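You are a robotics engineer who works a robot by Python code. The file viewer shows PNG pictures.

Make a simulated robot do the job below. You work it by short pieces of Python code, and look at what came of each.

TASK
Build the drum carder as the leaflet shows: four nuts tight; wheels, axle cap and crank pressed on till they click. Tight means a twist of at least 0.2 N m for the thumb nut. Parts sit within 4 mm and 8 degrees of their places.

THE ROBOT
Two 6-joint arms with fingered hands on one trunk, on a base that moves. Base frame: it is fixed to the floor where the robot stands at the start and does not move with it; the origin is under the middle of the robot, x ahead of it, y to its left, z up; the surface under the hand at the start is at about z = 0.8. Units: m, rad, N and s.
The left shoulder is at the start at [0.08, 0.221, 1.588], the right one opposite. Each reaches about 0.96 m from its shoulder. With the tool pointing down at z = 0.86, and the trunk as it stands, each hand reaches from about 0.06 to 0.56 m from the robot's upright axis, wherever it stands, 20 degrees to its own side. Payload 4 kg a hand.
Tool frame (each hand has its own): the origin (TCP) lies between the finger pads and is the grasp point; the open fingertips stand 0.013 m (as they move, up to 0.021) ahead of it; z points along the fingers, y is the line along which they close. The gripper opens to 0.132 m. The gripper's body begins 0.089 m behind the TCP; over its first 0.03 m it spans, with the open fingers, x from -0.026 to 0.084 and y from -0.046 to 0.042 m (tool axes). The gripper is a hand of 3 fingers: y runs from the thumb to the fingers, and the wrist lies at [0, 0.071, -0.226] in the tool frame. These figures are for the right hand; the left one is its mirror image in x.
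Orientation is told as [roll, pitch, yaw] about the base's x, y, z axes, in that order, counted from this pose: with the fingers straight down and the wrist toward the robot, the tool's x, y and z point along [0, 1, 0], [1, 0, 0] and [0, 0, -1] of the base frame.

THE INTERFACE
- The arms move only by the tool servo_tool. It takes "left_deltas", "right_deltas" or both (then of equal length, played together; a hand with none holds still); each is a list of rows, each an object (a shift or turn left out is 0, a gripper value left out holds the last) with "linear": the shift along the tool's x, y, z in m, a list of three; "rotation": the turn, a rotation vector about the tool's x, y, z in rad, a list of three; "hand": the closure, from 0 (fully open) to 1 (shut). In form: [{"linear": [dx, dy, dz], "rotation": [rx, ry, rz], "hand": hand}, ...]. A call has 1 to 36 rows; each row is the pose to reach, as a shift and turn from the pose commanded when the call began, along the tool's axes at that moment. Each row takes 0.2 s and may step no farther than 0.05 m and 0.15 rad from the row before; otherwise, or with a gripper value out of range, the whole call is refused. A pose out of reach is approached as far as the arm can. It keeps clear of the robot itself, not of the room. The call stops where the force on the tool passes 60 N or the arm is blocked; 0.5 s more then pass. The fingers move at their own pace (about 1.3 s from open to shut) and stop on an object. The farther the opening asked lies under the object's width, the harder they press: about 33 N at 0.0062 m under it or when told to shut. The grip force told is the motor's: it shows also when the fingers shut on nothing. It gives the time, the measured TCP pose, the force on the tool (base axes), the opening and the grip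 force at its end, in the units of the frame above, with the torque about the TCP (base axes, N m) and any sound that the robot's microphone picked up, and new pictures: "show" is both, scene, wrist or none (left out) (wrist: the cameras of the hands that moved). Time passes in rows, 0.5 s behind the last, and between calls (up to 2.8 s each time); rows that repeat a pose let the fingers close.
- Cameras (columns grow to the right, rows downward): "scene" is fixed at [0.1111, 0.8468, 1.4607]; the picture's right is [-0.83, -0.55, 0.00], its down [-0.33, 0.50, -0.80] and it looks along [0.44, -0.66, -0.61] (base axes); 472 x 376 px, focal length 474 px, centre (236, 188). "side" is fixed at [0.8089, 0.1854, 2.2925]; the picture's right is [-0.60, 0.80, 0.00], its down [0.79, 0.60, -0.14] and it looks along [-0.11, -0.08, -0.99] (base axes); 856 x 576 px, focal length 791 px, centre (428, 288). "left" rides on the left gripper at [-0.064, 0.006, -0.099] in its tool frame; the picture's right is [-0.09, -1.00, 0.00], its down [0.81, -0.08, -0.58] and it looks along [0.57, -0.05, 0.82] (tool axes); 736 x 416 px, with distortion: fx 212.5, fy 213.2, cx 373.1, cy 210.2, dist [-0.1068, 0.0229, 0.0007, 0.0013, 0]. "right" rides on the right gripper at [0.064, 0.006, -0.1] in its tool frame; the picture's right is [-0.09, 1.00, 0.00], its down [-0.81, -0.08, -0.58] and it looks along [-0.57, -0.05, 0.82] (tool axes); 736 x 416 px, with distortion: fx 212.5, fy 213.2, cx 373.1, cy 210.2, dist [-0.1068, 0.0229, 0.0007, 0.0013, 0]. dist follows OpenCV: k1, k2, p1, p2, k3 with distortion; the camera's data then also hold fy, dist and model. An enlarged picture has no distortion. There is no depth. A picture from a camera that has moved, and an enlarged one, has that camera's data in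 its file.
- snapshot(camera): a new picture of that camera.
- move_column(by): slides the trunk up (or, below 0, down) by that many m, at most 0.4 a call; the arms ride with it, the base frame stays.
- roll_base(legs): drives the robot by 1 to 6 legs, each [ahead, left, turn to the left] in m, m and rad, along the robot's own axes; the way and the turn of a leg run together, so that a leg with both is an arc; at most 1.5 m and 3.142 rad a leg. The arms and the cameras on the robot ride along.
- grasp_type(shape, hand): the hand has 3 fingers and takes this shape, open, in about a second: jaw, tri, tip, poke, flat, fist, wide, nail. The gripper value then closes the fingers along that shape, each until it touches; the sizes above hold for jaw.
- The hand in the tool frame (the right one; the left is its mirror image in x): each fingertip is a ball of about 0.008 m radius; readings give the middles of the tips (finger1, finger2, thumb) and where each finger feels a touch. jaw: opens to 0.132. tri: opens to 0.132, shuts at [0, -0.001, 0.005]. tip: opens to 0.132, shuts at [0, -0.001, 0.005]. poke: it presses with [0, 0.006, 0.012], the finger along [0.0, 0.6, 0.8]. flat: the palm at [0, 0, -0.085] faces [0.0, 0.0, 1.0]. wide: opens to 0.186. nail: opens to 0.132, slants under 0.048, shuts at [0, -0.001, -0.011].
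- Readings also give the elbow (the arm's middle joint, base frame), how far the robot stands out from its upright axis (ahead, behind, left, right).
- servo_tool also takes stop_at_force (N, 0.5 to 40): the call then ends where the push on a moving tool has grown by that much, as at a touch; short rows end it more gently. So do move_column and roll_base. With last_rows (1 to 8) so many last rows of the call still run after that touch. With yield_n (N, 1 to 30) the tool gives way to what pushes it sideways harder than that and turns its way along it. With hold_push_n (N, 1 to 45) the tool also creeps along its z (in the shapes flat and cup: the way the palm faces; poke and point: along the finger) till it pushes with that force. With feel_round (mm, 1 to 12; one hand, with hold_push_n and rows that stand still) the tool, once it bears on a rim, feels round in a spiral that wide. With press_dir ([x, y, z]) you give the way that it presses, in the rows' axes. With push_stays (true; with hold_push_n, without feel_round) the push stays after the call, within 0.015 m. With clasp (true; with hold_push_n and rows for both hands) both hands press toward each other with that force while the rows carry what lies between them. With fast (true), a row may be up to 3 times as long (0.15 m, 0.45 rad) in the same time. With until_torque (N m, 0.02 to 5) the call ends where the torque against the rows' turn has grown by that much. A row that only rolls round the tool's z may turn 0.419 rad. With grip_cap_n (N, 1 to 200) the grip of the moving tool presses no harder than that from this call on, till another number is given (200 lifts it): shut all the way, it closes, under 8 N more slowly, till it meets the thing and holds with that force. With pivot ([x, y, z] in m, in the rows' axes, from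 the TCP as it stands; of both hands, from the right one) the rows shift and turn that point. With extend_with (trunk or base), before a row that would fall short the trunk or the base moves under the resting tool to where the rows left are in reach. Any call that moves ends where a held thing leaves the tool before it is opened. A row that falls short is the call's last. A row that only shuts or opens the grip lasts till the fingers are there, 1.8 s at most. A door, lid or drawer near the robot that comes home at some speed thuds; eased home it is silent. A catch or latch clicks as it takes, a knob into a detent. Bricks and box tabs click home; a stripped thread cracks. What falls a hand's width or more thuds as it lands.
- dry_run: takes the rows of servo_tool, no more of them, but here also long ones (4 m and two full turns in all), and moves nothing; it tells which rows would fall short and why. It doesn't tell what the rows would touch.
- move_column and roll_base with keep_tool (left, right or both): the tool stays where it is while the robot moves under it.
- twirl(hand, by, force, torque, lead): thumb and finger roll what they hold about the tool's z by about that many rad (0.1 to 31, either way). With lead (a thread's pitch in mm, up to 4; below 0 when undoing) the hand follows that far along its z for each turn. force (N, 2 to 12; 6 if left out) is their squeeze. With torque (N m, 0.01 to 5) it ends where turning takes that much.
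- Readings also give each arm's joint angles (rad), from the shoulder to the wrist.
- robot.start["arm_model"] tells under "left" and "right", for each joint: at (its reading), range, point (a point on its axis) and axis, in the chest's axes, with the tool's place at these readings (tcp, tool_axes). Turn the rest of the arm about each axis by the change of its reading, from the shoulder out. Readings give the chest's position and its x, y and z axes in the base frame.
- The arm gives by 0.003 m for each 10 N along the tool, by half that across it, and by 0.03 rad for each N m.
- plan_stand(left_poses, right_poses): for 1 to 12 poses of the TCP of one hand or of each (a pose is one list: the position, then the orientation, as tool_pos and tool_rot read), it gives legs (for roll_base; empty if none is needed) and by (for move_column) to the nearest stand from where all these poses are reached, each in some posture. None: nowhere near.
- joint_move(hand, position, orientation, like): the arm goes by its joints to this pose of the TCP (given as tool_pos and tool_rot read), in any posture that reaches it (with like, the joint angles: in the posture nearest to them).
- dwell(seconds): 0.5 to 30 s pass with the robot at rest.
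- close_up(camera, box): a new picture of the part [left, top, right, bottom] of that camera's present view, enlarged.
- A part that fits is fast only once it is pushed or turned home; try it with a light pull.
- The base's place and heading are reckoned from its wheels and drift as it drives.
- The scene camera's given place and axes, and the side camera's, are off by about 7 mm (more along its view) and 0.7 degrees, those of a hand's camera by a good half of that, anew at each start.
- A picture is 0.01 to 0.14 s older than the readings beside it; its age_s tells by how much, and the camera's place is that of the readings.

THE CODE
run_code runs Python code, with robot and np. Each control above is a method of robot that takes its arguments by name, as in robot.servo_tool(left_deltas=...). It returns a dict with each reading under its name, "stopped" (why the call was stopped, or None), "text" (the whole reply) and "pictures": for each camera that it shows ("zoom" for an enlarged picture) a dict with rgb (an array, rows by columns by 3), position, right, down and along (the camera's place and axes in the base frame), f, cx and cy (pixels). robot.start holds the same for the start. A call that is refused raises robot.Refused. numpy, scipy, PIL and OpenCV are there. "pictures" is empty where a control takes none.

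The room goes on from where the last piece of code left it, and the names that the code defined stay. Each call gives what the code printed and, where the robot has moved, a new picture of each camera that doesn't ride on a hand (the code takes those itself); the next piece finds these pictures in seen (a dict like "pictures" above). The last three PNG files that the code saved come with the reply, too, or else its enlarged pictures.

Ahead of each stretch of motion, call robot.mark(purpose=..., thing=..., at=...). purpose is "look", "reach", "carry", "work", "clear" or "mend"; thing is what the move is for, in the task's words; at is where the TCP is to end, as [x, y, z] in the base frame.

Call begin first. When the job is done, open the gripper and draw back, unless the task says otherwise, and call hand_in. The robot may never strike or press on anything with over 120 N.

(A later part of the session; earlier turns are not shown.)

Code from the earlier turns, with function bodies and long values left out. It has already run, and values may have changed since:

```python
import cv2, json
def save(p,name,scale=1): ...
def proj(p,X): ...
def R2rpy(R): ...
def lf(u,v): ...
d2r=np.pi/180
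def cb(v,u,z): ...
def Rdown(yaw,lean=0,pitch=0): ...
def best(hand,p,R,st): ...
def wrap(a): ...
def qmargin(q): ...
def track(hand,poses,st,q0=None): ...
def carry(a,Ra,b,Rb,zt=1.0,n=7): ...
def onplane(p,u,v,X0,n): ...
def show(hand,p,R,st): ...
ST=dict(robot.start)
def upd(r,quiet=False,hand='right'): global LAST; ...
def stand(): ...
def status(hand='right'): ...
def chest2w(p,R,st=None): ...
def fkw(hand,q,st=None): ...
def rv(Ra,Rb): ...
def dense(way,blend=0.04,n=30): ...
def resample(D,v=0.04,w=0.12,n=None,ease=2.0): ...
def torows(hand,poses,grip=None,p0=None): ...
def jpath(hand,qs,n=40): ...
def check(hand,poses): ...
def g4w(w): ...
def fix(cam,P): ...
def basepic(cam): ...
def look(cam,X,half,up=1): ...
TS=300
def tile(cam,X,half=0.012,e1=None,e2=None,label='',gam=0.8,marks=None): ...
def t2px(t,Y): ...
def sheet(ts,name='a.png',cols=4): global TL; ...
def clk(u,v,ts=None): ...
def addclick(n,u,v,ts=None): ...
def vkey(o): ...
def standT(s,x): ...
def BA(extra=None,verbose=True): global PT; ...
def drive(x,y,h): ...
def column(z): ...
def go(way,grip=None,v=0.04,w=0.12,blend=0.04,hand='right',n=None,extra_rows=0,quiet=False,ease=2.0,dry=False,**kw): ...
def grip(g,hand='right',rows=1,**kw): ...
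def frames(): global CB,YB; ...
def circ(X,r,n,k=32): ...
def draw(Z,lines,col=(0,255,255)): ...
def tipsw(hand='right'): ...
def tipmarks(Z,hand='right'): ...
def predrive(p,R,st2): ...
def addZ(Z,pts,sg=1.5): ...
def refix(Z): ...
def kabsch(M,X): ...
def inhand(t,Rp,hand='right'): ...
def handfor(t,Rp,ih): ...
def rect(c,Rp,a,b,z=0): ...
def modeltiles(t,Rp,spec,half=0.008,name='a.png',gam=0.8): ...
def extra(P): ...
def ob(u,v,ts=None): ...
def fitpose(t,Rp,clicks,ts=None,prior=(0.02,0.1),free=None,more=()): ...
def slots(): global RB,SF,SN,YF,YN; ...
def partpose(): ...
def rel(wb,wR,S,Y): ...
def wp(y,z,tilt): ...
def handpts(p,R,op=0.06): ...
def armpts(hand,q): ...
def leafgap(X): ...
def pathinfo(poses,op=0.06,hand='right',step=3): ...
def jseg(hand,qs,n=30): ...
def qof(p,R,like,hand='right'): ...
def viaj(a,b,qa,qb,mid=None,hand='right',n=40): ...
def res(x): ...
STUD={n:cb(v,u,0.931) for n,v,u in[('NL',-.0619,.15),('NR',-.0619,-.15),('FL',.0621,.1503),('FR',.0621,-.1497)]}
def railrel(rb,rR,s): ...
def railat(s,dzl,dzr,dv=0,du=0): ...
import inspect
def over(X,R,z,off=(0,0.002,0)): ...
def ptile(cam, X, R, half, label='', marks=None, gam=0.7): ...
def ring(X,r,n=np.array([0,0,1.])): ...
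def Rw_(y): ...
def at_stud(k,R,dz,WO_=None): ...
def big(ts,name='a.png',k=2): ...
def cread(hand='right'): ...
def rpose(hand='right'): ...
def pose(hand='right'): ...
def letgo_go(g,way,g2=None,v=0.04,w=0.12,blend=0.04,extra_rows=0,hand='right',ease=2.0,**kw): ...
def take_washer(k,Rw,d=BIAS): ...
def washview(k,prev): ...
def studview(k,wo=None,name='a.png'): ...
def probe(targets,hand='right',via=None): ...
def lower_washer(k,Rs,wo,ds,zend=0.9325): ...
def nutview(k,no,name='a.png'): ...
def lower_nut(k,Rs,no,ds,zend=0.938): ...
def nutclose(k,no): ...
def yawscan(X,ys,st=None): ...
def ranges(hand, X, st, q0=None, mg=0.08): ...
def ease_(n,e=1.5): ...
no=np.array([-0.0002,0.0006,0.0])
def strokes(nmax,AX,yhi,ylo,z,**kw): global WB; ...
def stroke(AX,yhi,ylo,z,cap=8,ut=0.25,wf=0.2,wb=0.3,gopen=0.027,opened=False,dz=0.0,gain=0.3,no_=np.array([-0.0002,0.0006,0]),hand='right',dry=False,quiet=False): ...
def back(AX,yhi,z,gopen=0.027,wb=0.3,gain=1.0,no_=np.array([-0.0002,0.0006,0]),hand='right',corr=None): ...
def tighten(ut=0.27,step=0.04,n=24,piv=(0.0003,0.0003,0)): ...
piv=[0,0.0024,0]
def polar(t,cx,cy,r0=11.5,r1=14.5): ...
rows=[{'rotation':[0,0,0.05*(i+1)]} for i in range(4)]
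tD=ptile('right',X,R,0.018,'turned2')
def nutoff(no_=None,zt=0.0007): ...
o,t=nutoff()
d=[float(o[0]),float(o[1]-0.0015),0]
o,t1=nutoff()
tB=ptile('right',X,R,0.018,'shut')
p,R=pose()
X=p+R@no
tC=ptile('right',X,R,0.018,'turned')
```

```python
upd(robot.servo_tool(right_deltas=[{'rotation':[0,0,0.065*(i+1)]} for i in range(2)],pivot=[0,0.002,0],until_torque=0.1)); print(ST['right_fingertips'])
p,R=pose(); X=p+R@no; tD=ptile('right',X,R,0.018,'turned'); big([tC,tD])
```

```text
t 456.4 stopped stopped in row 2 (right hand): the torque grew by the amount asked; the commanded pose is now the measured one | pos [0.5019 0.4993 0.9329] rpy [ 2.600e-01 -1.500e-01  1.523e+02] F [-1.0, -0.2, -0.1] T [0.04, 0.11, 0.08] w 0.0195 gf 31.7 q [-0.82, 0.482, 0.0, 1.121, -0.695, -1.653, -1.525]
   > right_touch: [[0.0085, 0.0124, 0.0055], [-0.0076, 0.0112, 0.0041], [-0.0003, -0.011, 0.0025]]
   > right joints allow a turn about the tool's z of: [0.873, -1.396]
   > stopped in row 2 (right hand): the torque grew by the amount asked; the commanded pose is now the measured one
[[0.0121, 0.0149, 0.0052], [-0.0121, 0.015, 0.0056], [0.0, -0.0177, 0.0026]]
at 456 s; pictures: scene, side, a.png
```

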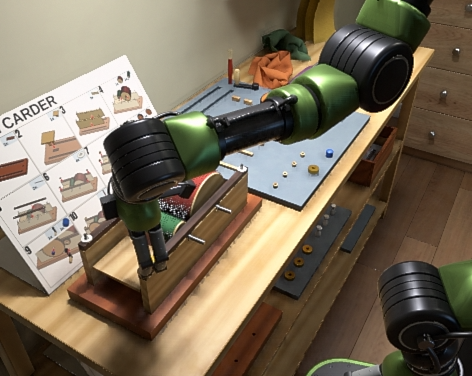

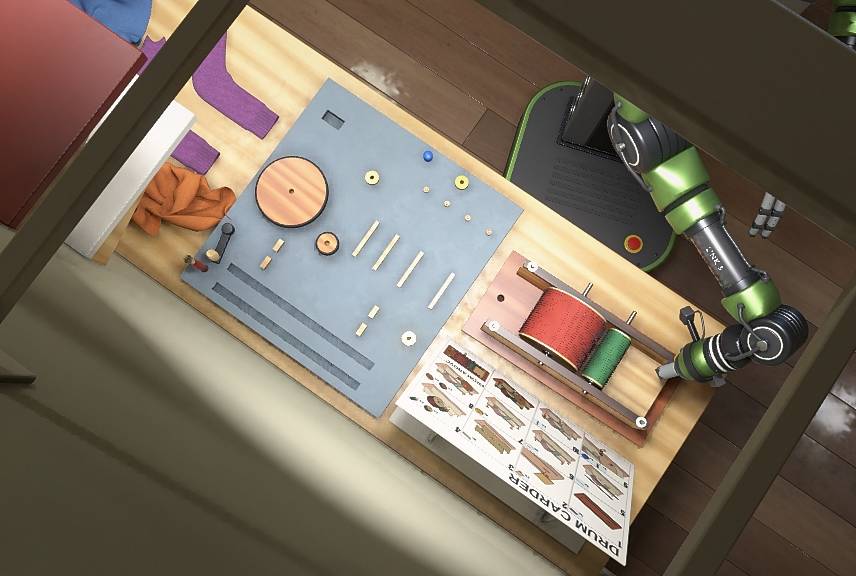

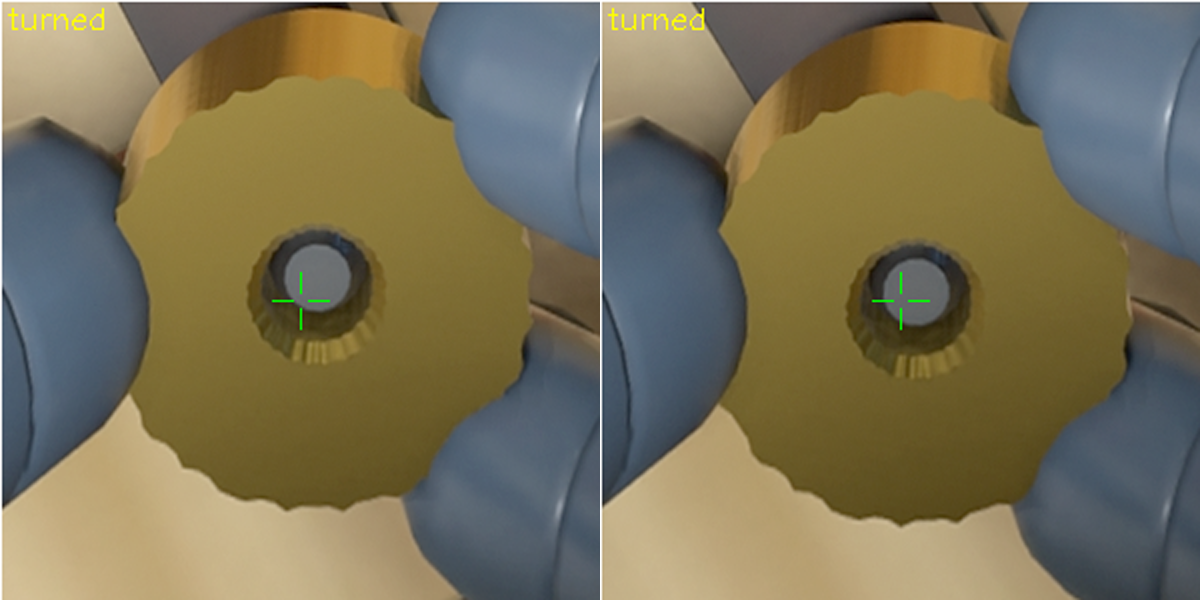

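```python
p,R=pose()
robot.mark(purpose='clear',thing='thumb nut',at=[float(p[0]),float(p[1]),1.015])
grip(g4w(0.036))
column(1.582)
Rn=Rw_(140); NO=np.array([-0.0003,0.0015,0])
pg=PT['nutC']-Rn@NO; pg[2]=0.832
robot.mark(purpose='reach',thing='thumb nut',at=[float(x) for x in pg])
way=[(np.array([0.48,0.30,1.01]),Rw_(148)),(np.array([0.46,0.10,0.97]),Rw_(142)),(pg+[0,0,0.05],Rn),(pg+[0,0,0.012],Rn)]
go(way,v=0.045,blend=[0.06,0.07,0.03],ease=2.5)
def nutpick(k):
    p,R=pose(); X=PT[k]; t1=ptile('right',X,R,0.02,k,marks=[ring(X,0.013),ring(X,0.004)]); return t1
t1=nutpick('nutC'); t2=tile('scene',STUD['NL']-[0,0,0.005],0.025,e1='v',marks=[ring(STUD['NL']+[0,0,0.0017],0.013)]); big([t1,t2])
print(R.T@(PT['nutC']-pose()[0]))
```

```text
t 457.6 stopped None | pos [0.5001 0.5006 0.932 ] rpy [ 3.6000e-01 -1.0000e-01  1.5232e+02] F [-0.9, 0.4, 0.6] T [0.04, 0.03, -0.03] w 0.0359 gf 0.1 q [-0.824, 0.483, 0.0, 1.117, -0.696, -1.653, -1.522]
   > right joints allow a turn about the tool's z of: [0.873, -1.396]
   tips [[0.0126, 0.0261, 0.005], [-0.0125, 0.0256, 0.0052], [0.0, -0.0273, 0.004]]
t 459.0 stopped None | pos [0.5001 0.5012 1.0101] rpy [  0.34  -0.16 152.35] F [1.2, -0.1, -0.3] T [-0.01, 0.01, -0.01] w 0.0366 gf 0.0 q [-0.822, 0.483, 0.0, 1.115, -0.696, -1.653, -1.522]
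chest [0.0779, 0.2026, 1.5807]
  IK: lim margin 0.27, maxstep 0.16, end q [ 0.27 -0.47  0.    1.66 -0.69 -0.8  -1.96] min|q6| 0.80
t 463.4 stopped None | pos [ 0.4537 -0.0016  0.8449] rpy [-2.0000e-02  1.6000e-01  1.4014e+02] F [-0.7, -0.3, -0.8] T [-0.02, 0.0, -0.01] w 0.0367 gf 0.1 q [0.241, -0.464, 0.0, 1.669, -0.7, -0.812, -1.939]
   > right joints allow a turn about the tool's z of: [4.887, -0.175]
[-0.00050587  0.00183536  0.01448125]
at 463 s; pictures: scene, side, a.png
```

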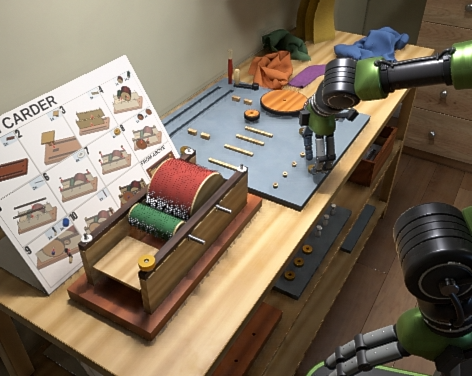

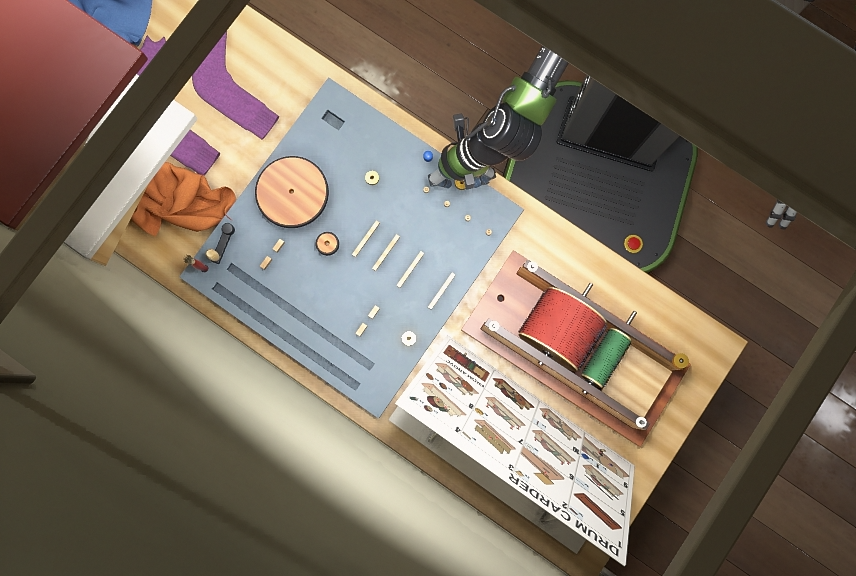

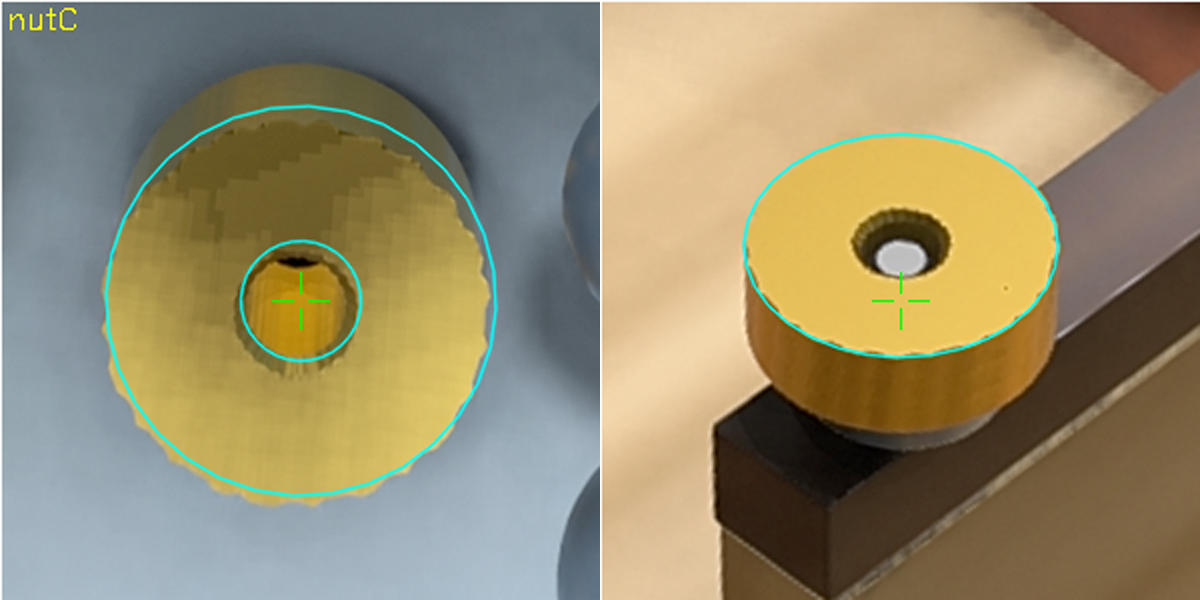

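```python
def take_nut(k,d):
    p,R=pose(); Rn=Rw_(R2rpy(R)[2]/d2r); pg=PT[k]+R@np.array([d[0],d[1],0])-Rn@NO; pg[2]=0.8317
    go([(pg,Rn)],v=0.005,ease=1,stop_at_force=2.5)
    grip(g4w(0.015),grip_cap_n=12,rows=2)
    p,R=pose(); o=R.T@(PT[k]-p); print('nut in tool',o)
    tl=LAST['text'].split('right_touch')[1].split('\n')[0] if 'right_touch' in LAST['text'] else '-,'
    return ('-,' not in tl and '-]' not in tl and o[2]<0.0028),o[2]
ok,zt=take_nut('nutC',(-0.0009,-0.0002))
no=np.array([-0.0001,0.0012,zt])
if ok:
    Rs=Rw_(188)
    robot.mark(purpose='carry',thing='thumb nut',at=[float(STUD['NR'][0]),float(STUD['NR'][1]),0.938])
    p,R=pose(); ph=at_stud('NR',Rs,0.04,no)
    go([(p+[0,0,0.05],R),(np.array([0.495,0.12,0.99]),Rw_(165)),(ph+[0,0,0.018],Rs),(ph,Rs)],v=0.033,blend=[0.04,0.05,0.016],ease=3,extra_rows=1)
    nutview('NR',no)
```

```text
t 464.7 stopped None | pos [ 4.543e-01 -3.000e-04  8.321e-01] rpy [-7.0000e-02  1.1000e-01  1.4007e+02] F [0.5, 0.5, 0.8] T [0.03, 0.04, -0.02] w 0.037 gf 0.0 q [0.236, -0.445, 0.0, 1.614, -0.724, -0.789, -1.901]
   > right_touch: [[0.0122, 0.0259, 0.0154], -, -]
   > right joints allow a turn about the tool's z of: [5.061, -0.175]
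t 465.9 stopped None | pos [ 4.542e-01 -2.000e-04  8.317e-01] rpy [-8.0000e-02  1.2000e-01  1.4007e+02] F [0.0, -0.4, 0.9] T [0.02, -0.04, -0.02] w 0.0242 gf 11.3 q [0.236, -0.443, 0.0, 1.613, -0.726, -0.787, -1.899]
   > right_touch: [[0.0084, 0.0131, 0.0037], [-0.0069, 0.0117, 0.004], [0.0011, -0.0113, 0.0029]]
   > right joints allow a turn about the tool's z of: [5.061, -0.175]
   tips [[0.012, 0.0181, 0.0041], [-0.0123, 0.0177, 0.0042], [-0.0001, -0.0171, 0.0016]]
nut in tool [0.00137735 0.00145734 0.001236  ]
  IK: lim margin 0.44, maxstep 0.09, end q [-0.27 -0.28  0.    1.92 -0.36 -1.04 -2.56] min|q6| 0.78
t 469.2 stopped None | pos [0.5224 0.201  0.9737] rpy [-2.2000e-01 -1.0000e-02 -1.7234e+02] F [0.1, 0.3, -1.0] T [0.02, 0.02, -0.05] w 0.0239 gf 12.1 q [-0.281, -0.272, 0.0, 1.925, -0.365, -1.047, -2.552]
   > right_touch: [[0.0077, 0.0131, 0.0045], [-0.0077, 0.0119, 0.0041], [0.0012, -0.0114, 0.0017]]
   > right joints allow a turn about the tool's z of: [1.571, -0.175]
nut-stud in tool axes [  0.8  -0.5 -41.1]
at 469 s; pictures: scene, side, a.png, b.png
```

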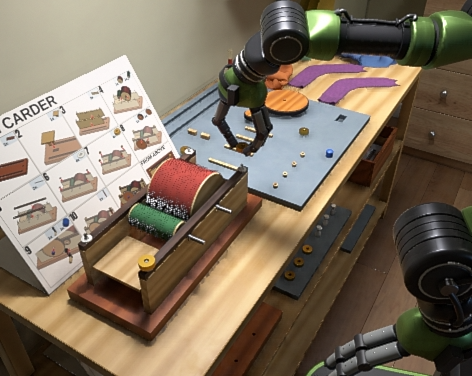

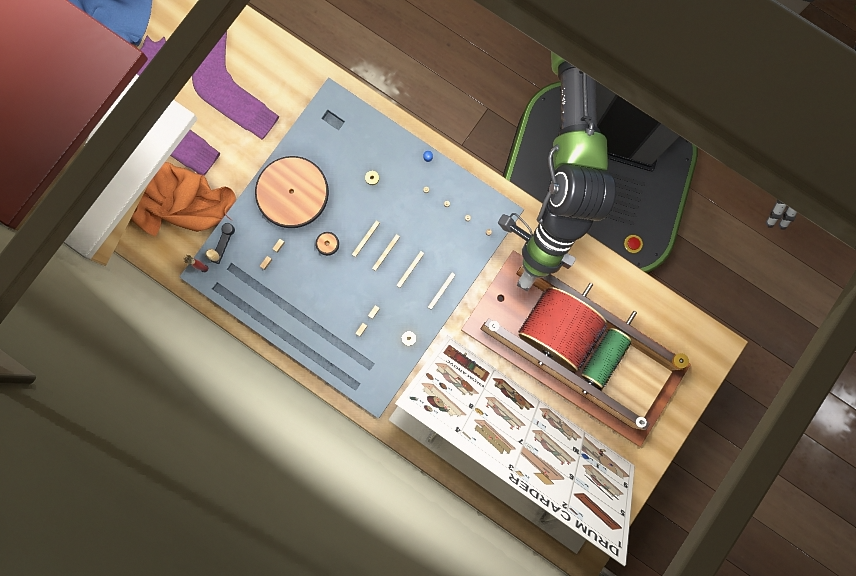

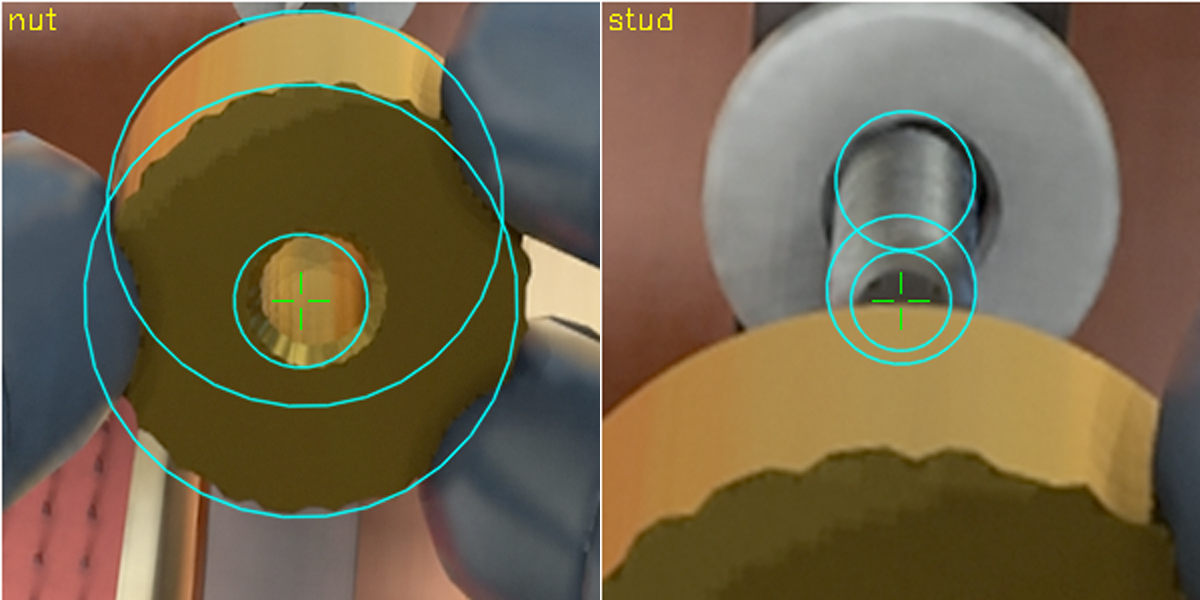

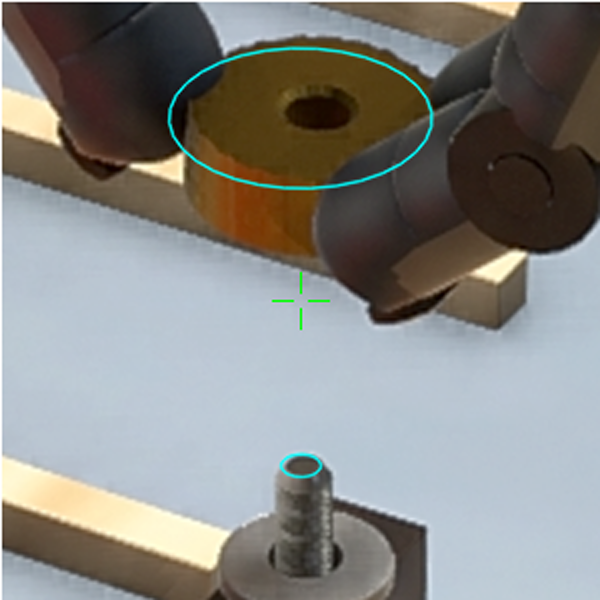

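```python
def lower_nut(k,Rs,no,ds,zend=0.9355):
    p,R=pose(); S_=STUD[k]+R@np.array([ds[0],ds[1],0])
    a=S_+[0,0,0.02]-Rs@no; b=a.copy(); b[2]=0.947; c=a.copy(); c[2]=zend
    poses=resample(dense([(p,R),(a,Rs),(b,Rs)],0.003),0.007,0.12,None,1)
    n=int(np.ceil((0.947-zend)/0.002)); poses+=[(b+(c-b)*(i+1)/n,Rs) for i in range(n)]
    upd(robot.servo_tool(right_deltas=torows('right',poses),stop_at_force=4))
    p,R=pose(); print('cpose',p,'target',c,ST['right_fingertips'])
    nutclose(k,no)
no=np.array([-0.0001,0.0012,0.0012])
lower_nut('NR',Rs,no,(-0.0007,0.0001))
```

```text
t 472.5 stopped stopped in row 12 (right hand): the force on the tool changed by as much as was asked; the commanded pose now lies on the row's line, as far along as the tool got | pos [0.5219 0.2024 0.9368] rpy [-1.9000e-01 -6.0000e-02 -1.7189e+02] F [-0.3, -0.5, 1.7] T [0.0, 0.04, 0.0] w 0.0215 gf 11.9 q [-0.284, -0.264, 0.0, 1.813, -0.384, -0.949, -2.513]
   > right_touch: [[0.0078, 0.0131, 0.0042], [-0.0076, 0.0111, 0.0042], [0.0014, -0.0107, 0.003]]
   > right joints allow a turn about the tool's z of: [1.745, -0.175]
   > stopped in row 12 (right hand): the force on the tool changed by as much as was asked; the commanded pose now lies on the row's line, as far along as the tool got
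cpose [0.52193381 0.20238455 0.93680533] target [0.52164479 0.20253919 0.9355    ] [[0.011, 0.018, 0.0041], [-0.0116, 0.0165, 0.0034], [0.0004, -0.0171, 0.0035]]
at 472 s; pictures: scene, side, a.png
```

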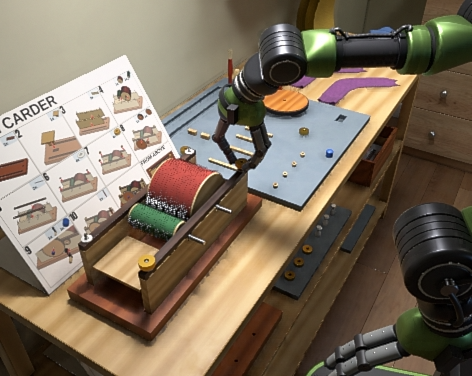

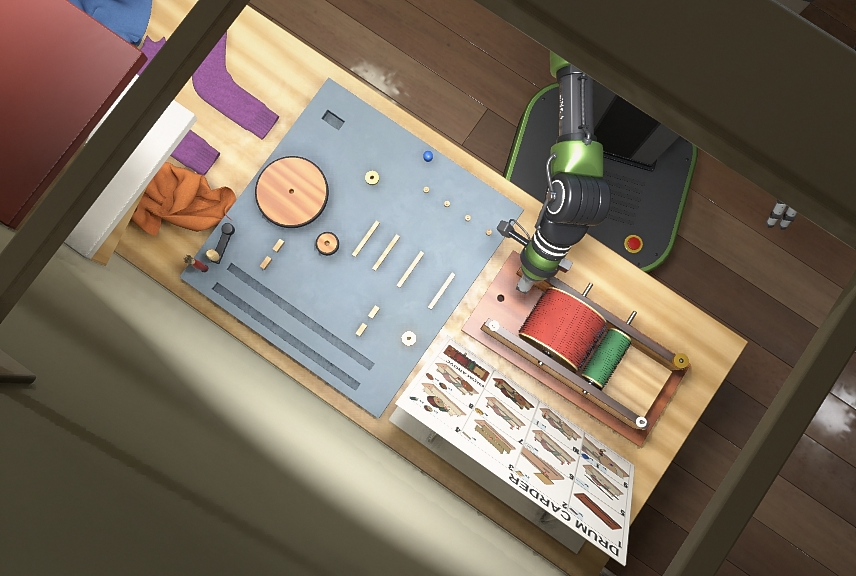

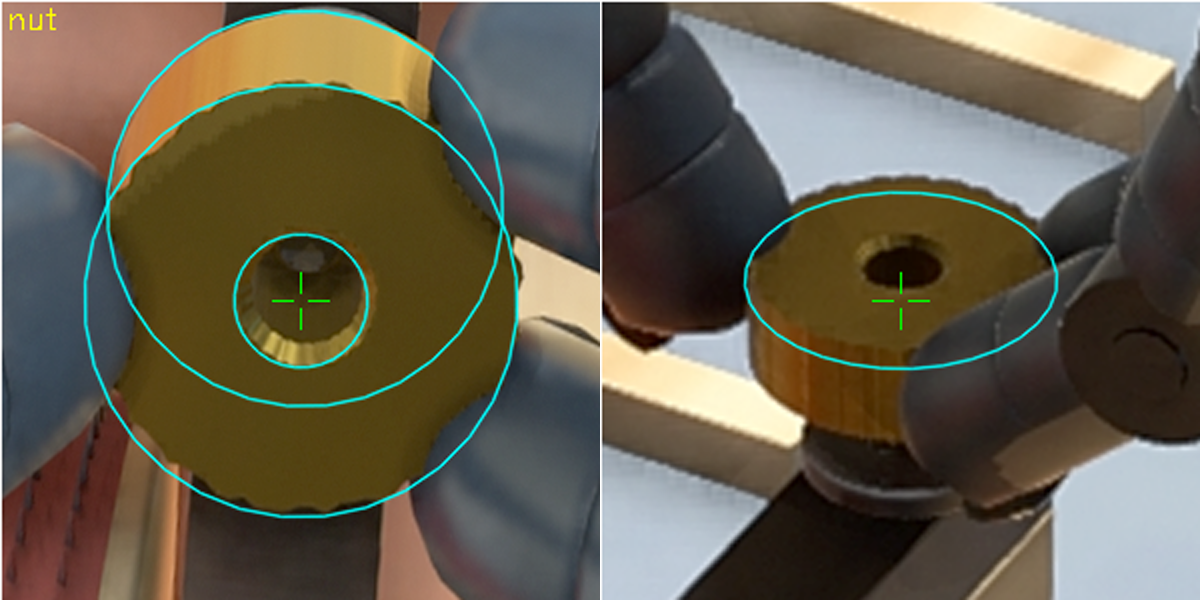

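```python
src=inspect.getsource(stroke).replace("gs.append(1.0)","gs.append(gc)").replace("quiet=False):","quiet=False,gc=g4w(0.0155)):").replace("gopen=0.027","gopen=0.031").replace("cap=8","cap=12")
exec(src); STROKE_SRC=src
def depth():
    o,t=nutoff(); return o,t
p,R=pose(); AX=(p+R@np.array([0,0.0016,0]))[:2]*0.5+STUD['NR'][:2]*0.5; print(AX)
robot.mark(purpose='work',thing='thumb nut',at=[float(AX[0]),float(AX[1]),0.934])
NO_=np.array([-0.0002,0.0014,0])
r=stroke(AX,188,98,p[2],dz=0.0008,ut=0.16,no_=NO_)
for i in range(3):
    r=stroke(AX,196,98,0.935,dz=0.0003,ut=0.16,no_=NO_,gain=0.5)
    if r['stopped']: break
nutclose('NR',no)
```

```text
[0.52049238 0.20197474]
stroke 9 rows 2.5s pos [0.5213 0.2002 0.9375] rpy [0.0, 0.3, 97.7] F [0.6, -2.1, 3.1] T [-0.01, 0.0, 0.04] w 0.0217 gf 11.9 | None []
stroke 20 rows 7.1s pos [0.5216 0.2012 0.9351] rpy [-0.0, -0.0, 98.1] F [1.4, -1.2, -0.6] T [0.04, -0.01, 0.04] w 0.0198 gf 12.2 | None []
stroke 20 rows 6.1s pos [0.5203 0.2    0.9351] rpy [0.2, -0.2, 98.1] F [1.4, -1.9, -0.2] T [0.02, -0.04, 0.03] w 0.0215 gf 11.9 | None []
stroke 20 rows 6.2s pos [0.521  0.1998 0.9336] rpy [-0.3, 0.1, 98.2] F [1.2, -3.3, 1.2] T [0.02, 0.0, 0.05] w 0.0203 gf 12.2 | None []
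at 494 s; pictures: scene, side, a.png
```

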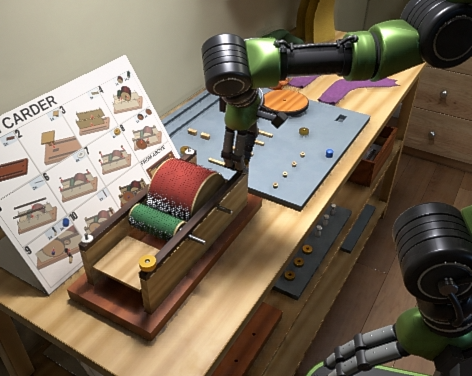

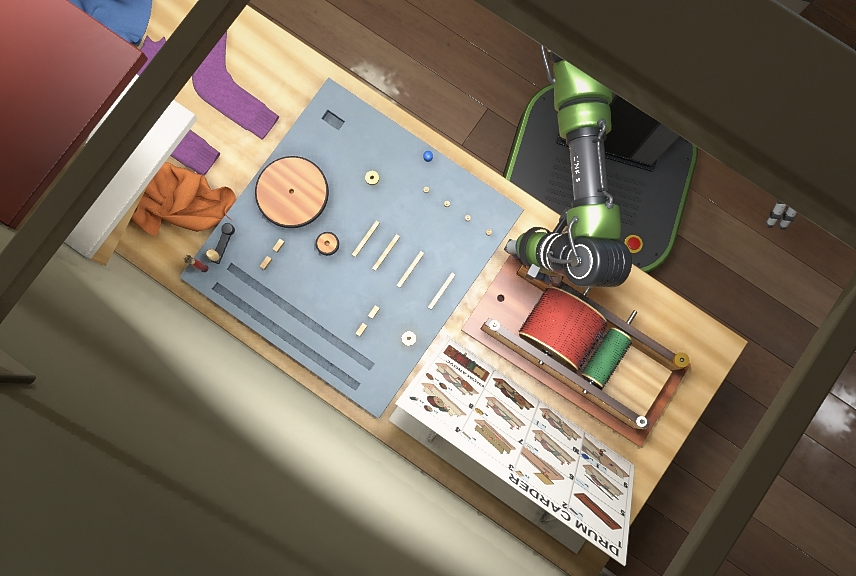

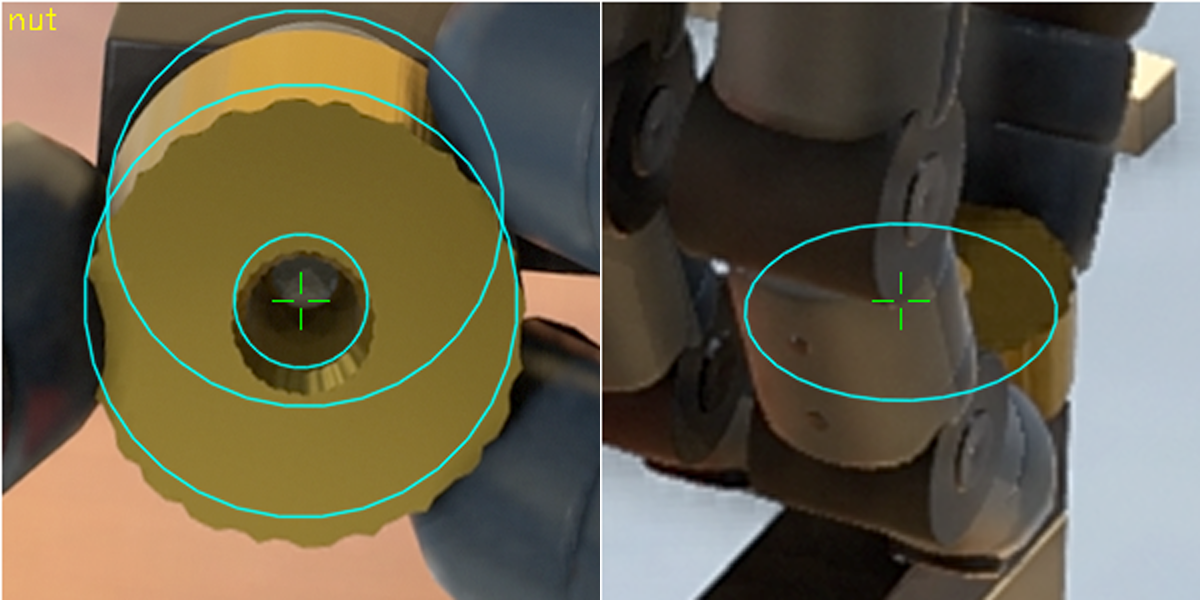

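```python
def rundown(n,AX,yhi,ylo,z0,z1,ut=0.16):
    for i in range(n):
        z=z0+(z1-z0)*i/max(n-1,1)
        try: r=stroke(AX,yhi,ylo,z,dz=0.0002,ut=ut,no_=NO_,gain=0.35)
        except robot.Refused as e:
            print('refused',e); r=stroke(AX,yhi,ylo,z,dz=0.0002,ut=ut,no_=NO_,gain=0.35,wb=0.145)
        F=np.array(ST['right_force'])
        if r['stopped'] or ST['right_torque'][2]>0.11 or 'heard' in r['text'] or np.hypot(*F[:2])>7: print('STOP',i); break
    return r
AX=AX+np.array([0.0004,-0.0005])
r=rundown(9,AX,196,98,0.9348,0.9338)
nutclose('NR',no)
```

```text
stroke 20 rows 6.3s pos [0.5195 0.2005 0.9343] rpy [0.2, 0.0, 97.7] F [1.1, -2.6, 0.0] T [0.04, 0.02, 0.04] w 0.0212 gf 12.3 | None []
stroke 20 rows 6.2s pos [0.5191 0.1999 0.9347] rpy [-0.1, 0.2, 98.3] F [0.6, -4.0, 0.1] T [-0.02, -0.02, 0.02] w 0.0201 gf 11.7 | None []
stroke 20 rows 6.0s pos [0.5209 0.2016 0.933 ] rpy [0.0, -0.3, 97.7] F [0.0, -3.3, -0.1] T [-0.02, -0.02, 0.02] w 0.0199 gf 12.3 | None []
stroke 20 rows 6.2s pos [0.5211 0.2003 0.9341] rpy [-0.3, -0.0, 98.4] F [-0.8, -1.7, 0.8] T [-0.02, 0.0, 0.03] w 0.0208 gf 12.2 | None []
stroke 20 rows 6.0s pos [0.5198 0.2011 0.935 ] rpy [-0.2, 0.0, 97.8] F [1.2, -2.4, 0.9] T [-0.01, -0.02, 0.03] w 0.0181 gf 12.0 | None []
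stroke 20 rows 6.3s pos [0.5211 0.2004 0.9338] rpy [0.1, 0.3, 97.9] F [-1.5, -2.0, 0.7] T [0.0, 0.0, 0.03] w 0.0206 gf 11.8 | None []
stroke 20 rows 6.1s pos [0.5215 0.2001 0.9326] rpy [0.3, 0.1, 98.2] F [0.0, -2.4, 0.2] T [0.02, 0.01, 0.03] w 0.0201 gf 12.0 | None []
stroke 20 rows 7.0s pos [0.5192 0.2003 0.9328] rpy [0.2, -0.1, 98.0] F [0.7, -1.6, 0.0] T [-0.03, -0.02, 0.05] w 0.0208 gf 12.1 | None []
stroke 20 rows 6.3s pos [0.5205 0.2    0.934 ] rpy [0.1, -0.1, 98.0] F [-1.3, -1.7, 0.6] T [0.03, 0.03, 0.02] w 0.0209 gf 11.6 | None []
at 551 s; pictures: scene, side, a.png
```

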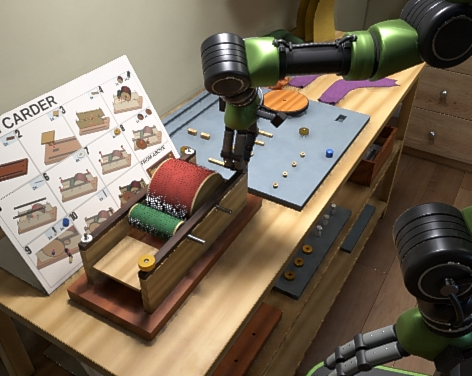

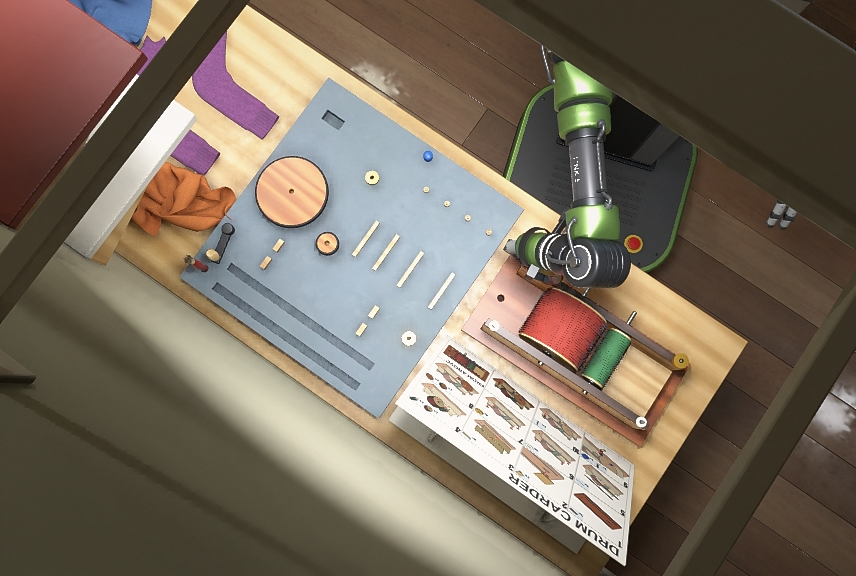

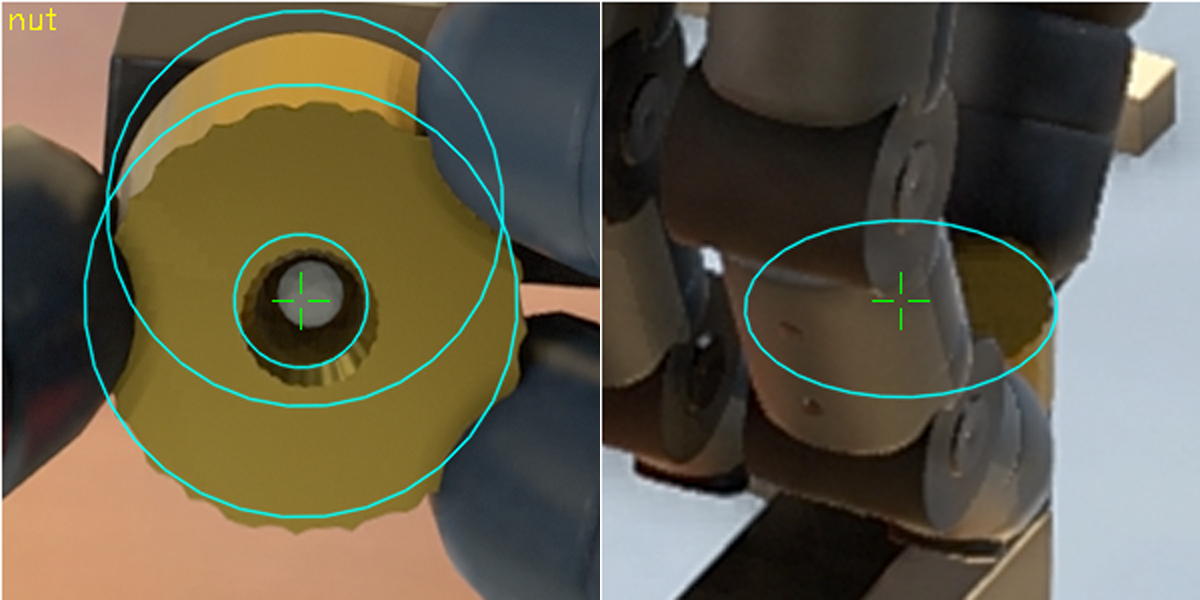

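```python
AX=AX+np.array([0.0,-0.0005])
r=rundown(3,AX,196,98,0.9336,0.9334,ut=0.13)
nutclose('NR',no)
```

```text
stroke 20 rows 6.2s pos [0.5203 0.2008 0.9345] rpy [-0.3, -0.3, 97.9] F [0.0, -1.2, 0.7] T [0.04, 0.01, 0.06] w 0.0193 gf 11.9 | None []
stroke 20 rows 6.6s pos [0.5219 0.2007 0.9339] rpy [0.3, 0.0, 98.1] F [-2.0, -0.4, 0.6] T [0.01, 0.01, 0.04] w 0.0193 gf 8.1 | None []
stroke 20 rows 6.5s pos [0.5202 0.1994 0.9345] rpy [-0.3, -0.1, 98.0] F [-2.2, -0.4, -0.2] T [0.01, -0.03, 0.11] w 0.0204 gf 11.8 | None []
at 570 s; pictures: scene, side, a.png
```

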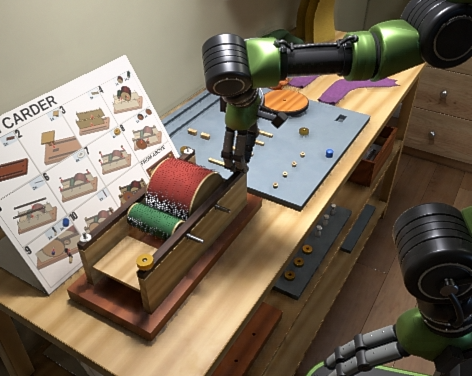

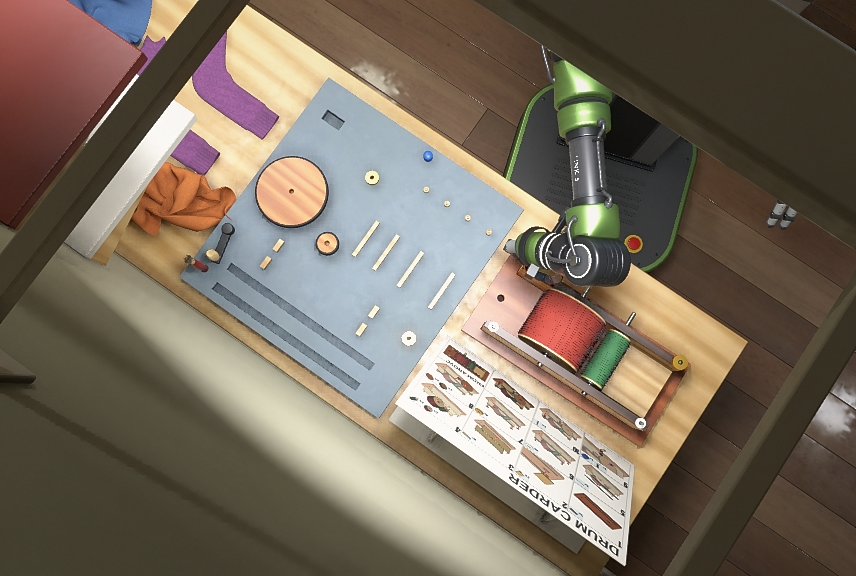

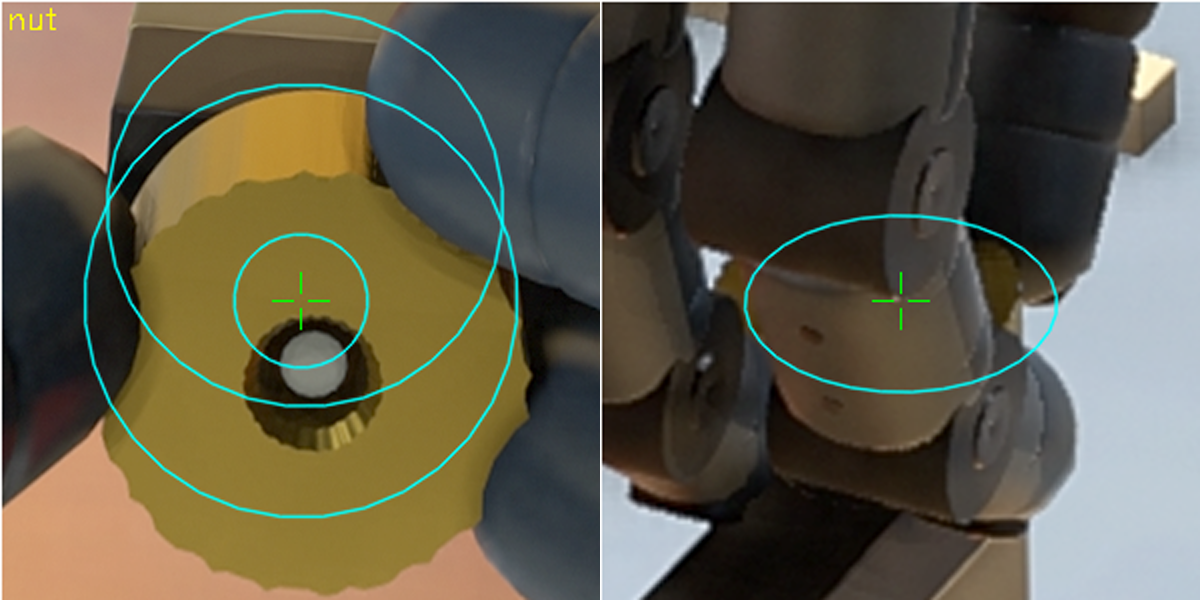

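```python
back(np.array([0.5235,0.2015]),190,0.9335,gopen=0.034,wb=0.2,no_=NO_)
o,t1=nutoff(); p,R=pose(); print(o,p+R@o)
t2=tile('scene',STUD['NR']+[0,0,0.0017],0.025,e1='v',marks=[ring(STUD['NR']+[0,0,0.0017],0.013)]); big([t1,t2])
```

```text
t 574.8 stopped None | pos [0.5256 0.1998 0.9317] rpy [   0.18   -0.28 -170.02] F [-0.5, -0.1, 0.1] T [0.0, 0.0, 0.01] w 0.0344 gf 0.2 q [-0.269, -0.257, 0.0, 1.791, -0.36, -0.925, -2.566]
   > right joints allow a turn about the tool's z of: [1.745, -0.175]
[-0.00328  0.0034   0.0022 ] [0.52167273 0.20246061 0.92948242]
at 575 s; pictures: scene, side, a.png
```

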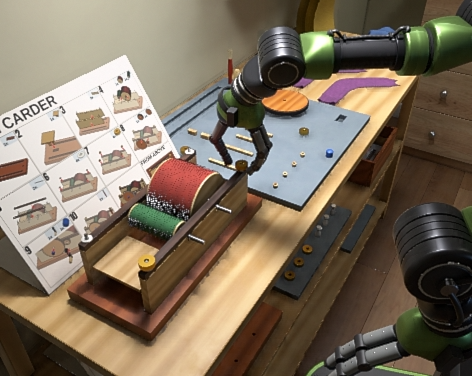

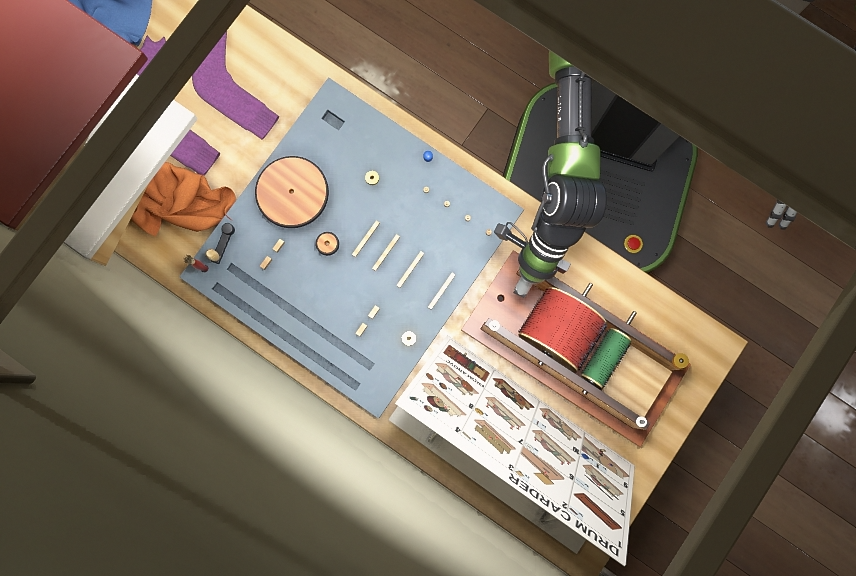

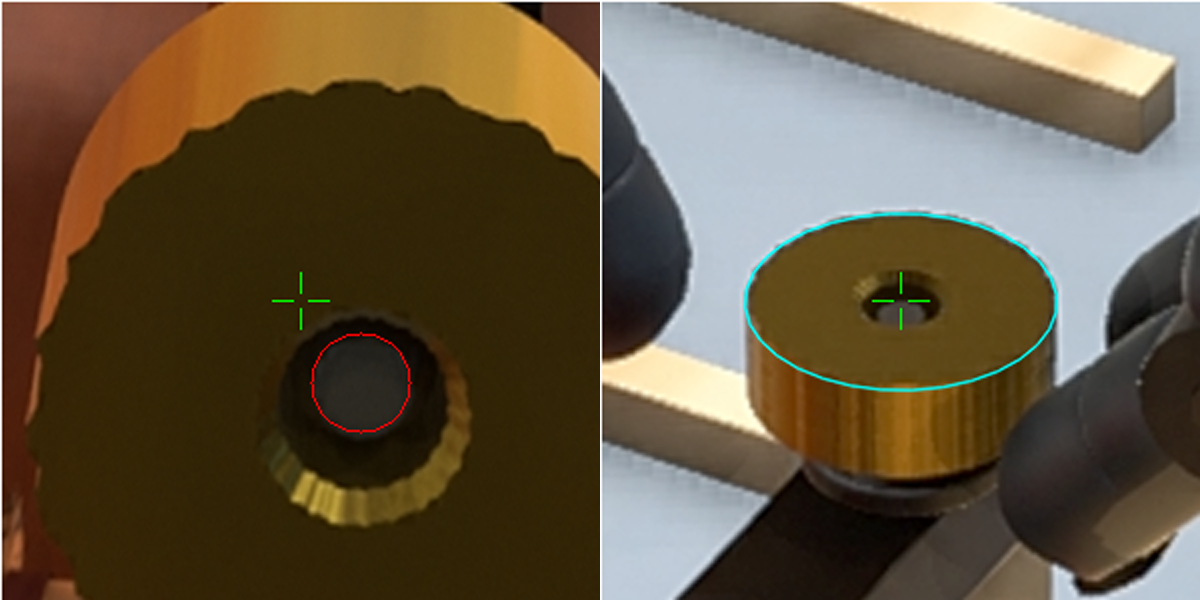

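```python
def firm(ut=0.25,n=5,step=0.1,centre=True):
    p,R=pose(); o,t=nutoff(); zt=p[2]-0.9313
    d=[float(o[0]+(0.0022-zt)*0.62+0.0002),float(o[1]-0.0016),float(zt-0.0015)]
    print('shift',np.round(d,4))
    if np.linalg.norm(d)>0.006: raise RuntimeError('far')
    rows=[{'linear':d,'hand':g4w(0.03)}]*2+[{'linear':d,'hand':g4w(0.0135)}]*2
    upd(robot.servo_tool(right_deltas=rows,grip_cap_n=200))
    p,R=pose(); X=p+R@no; tB=ptile('right',X,R,0.018,'shut')
    r=upd(robot.servo_tool(right_deltas=[{'rotation':[0,0,step*(i+1)]} for i in range(n)],pivot=[0,0.002,0],until_torque=ut)); print(ST['right_fingertips'])
    p,R=pose(); X=p+R@no; tC=ptile('right',X,R,0.018,'turned'); big([tB,tC]); return r
r=firm()
```

```text
shift [-0.0019  0.0018 -0.0011]
t 577.3 stopped None | pos [0.5248 0.2022 0.9321] rpy [   0.29   -0.5  -169.88] F [0.3, 0.6, 0.0] T [0.03, 0.07, 0.0] w 0.0201 gf 32.7 q [-0.276, -0.258, 0.0, 1.796, -0.36, -0.932, -2.562]
   > right_touch: [[0.0078, 0.0129, 0.0044], [-0.0083, 0.0127, 0.0045], [-0.0003, -0.0108, 0.002]]
   > right joints allow a turn about the tool's z of: [1.745, -0.175]
t 579.5 stopped None | pos [0.5226 0.1998 0.9333] rpy [ 4.5000e-01 -1.2000e-01  1.6159e+02] F [-0.5, -1.3, -1.2] T [-0.01, 0.06, 0.18] w 0.02 gf 33.1 q [-0.361, -0.201, 0.0, 1.745, -0.632, -1.223, -1.984]
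   > right_touch: [[0.0079, 0.0119, 0.0038], [-0.0093, 0.0125, 0.005], [0.0003, -0.0097, 0.0037]]
   > right joints allow a turn about the tool's z of: [1.222, -0.698]
[[0.0118, 0.0149, 0.0036], [-0.0113, 0.0172, 0.0051], [-0.001, -0.0167, 0.0016]]
at 580 s; pictures: scene, side, a.png
```

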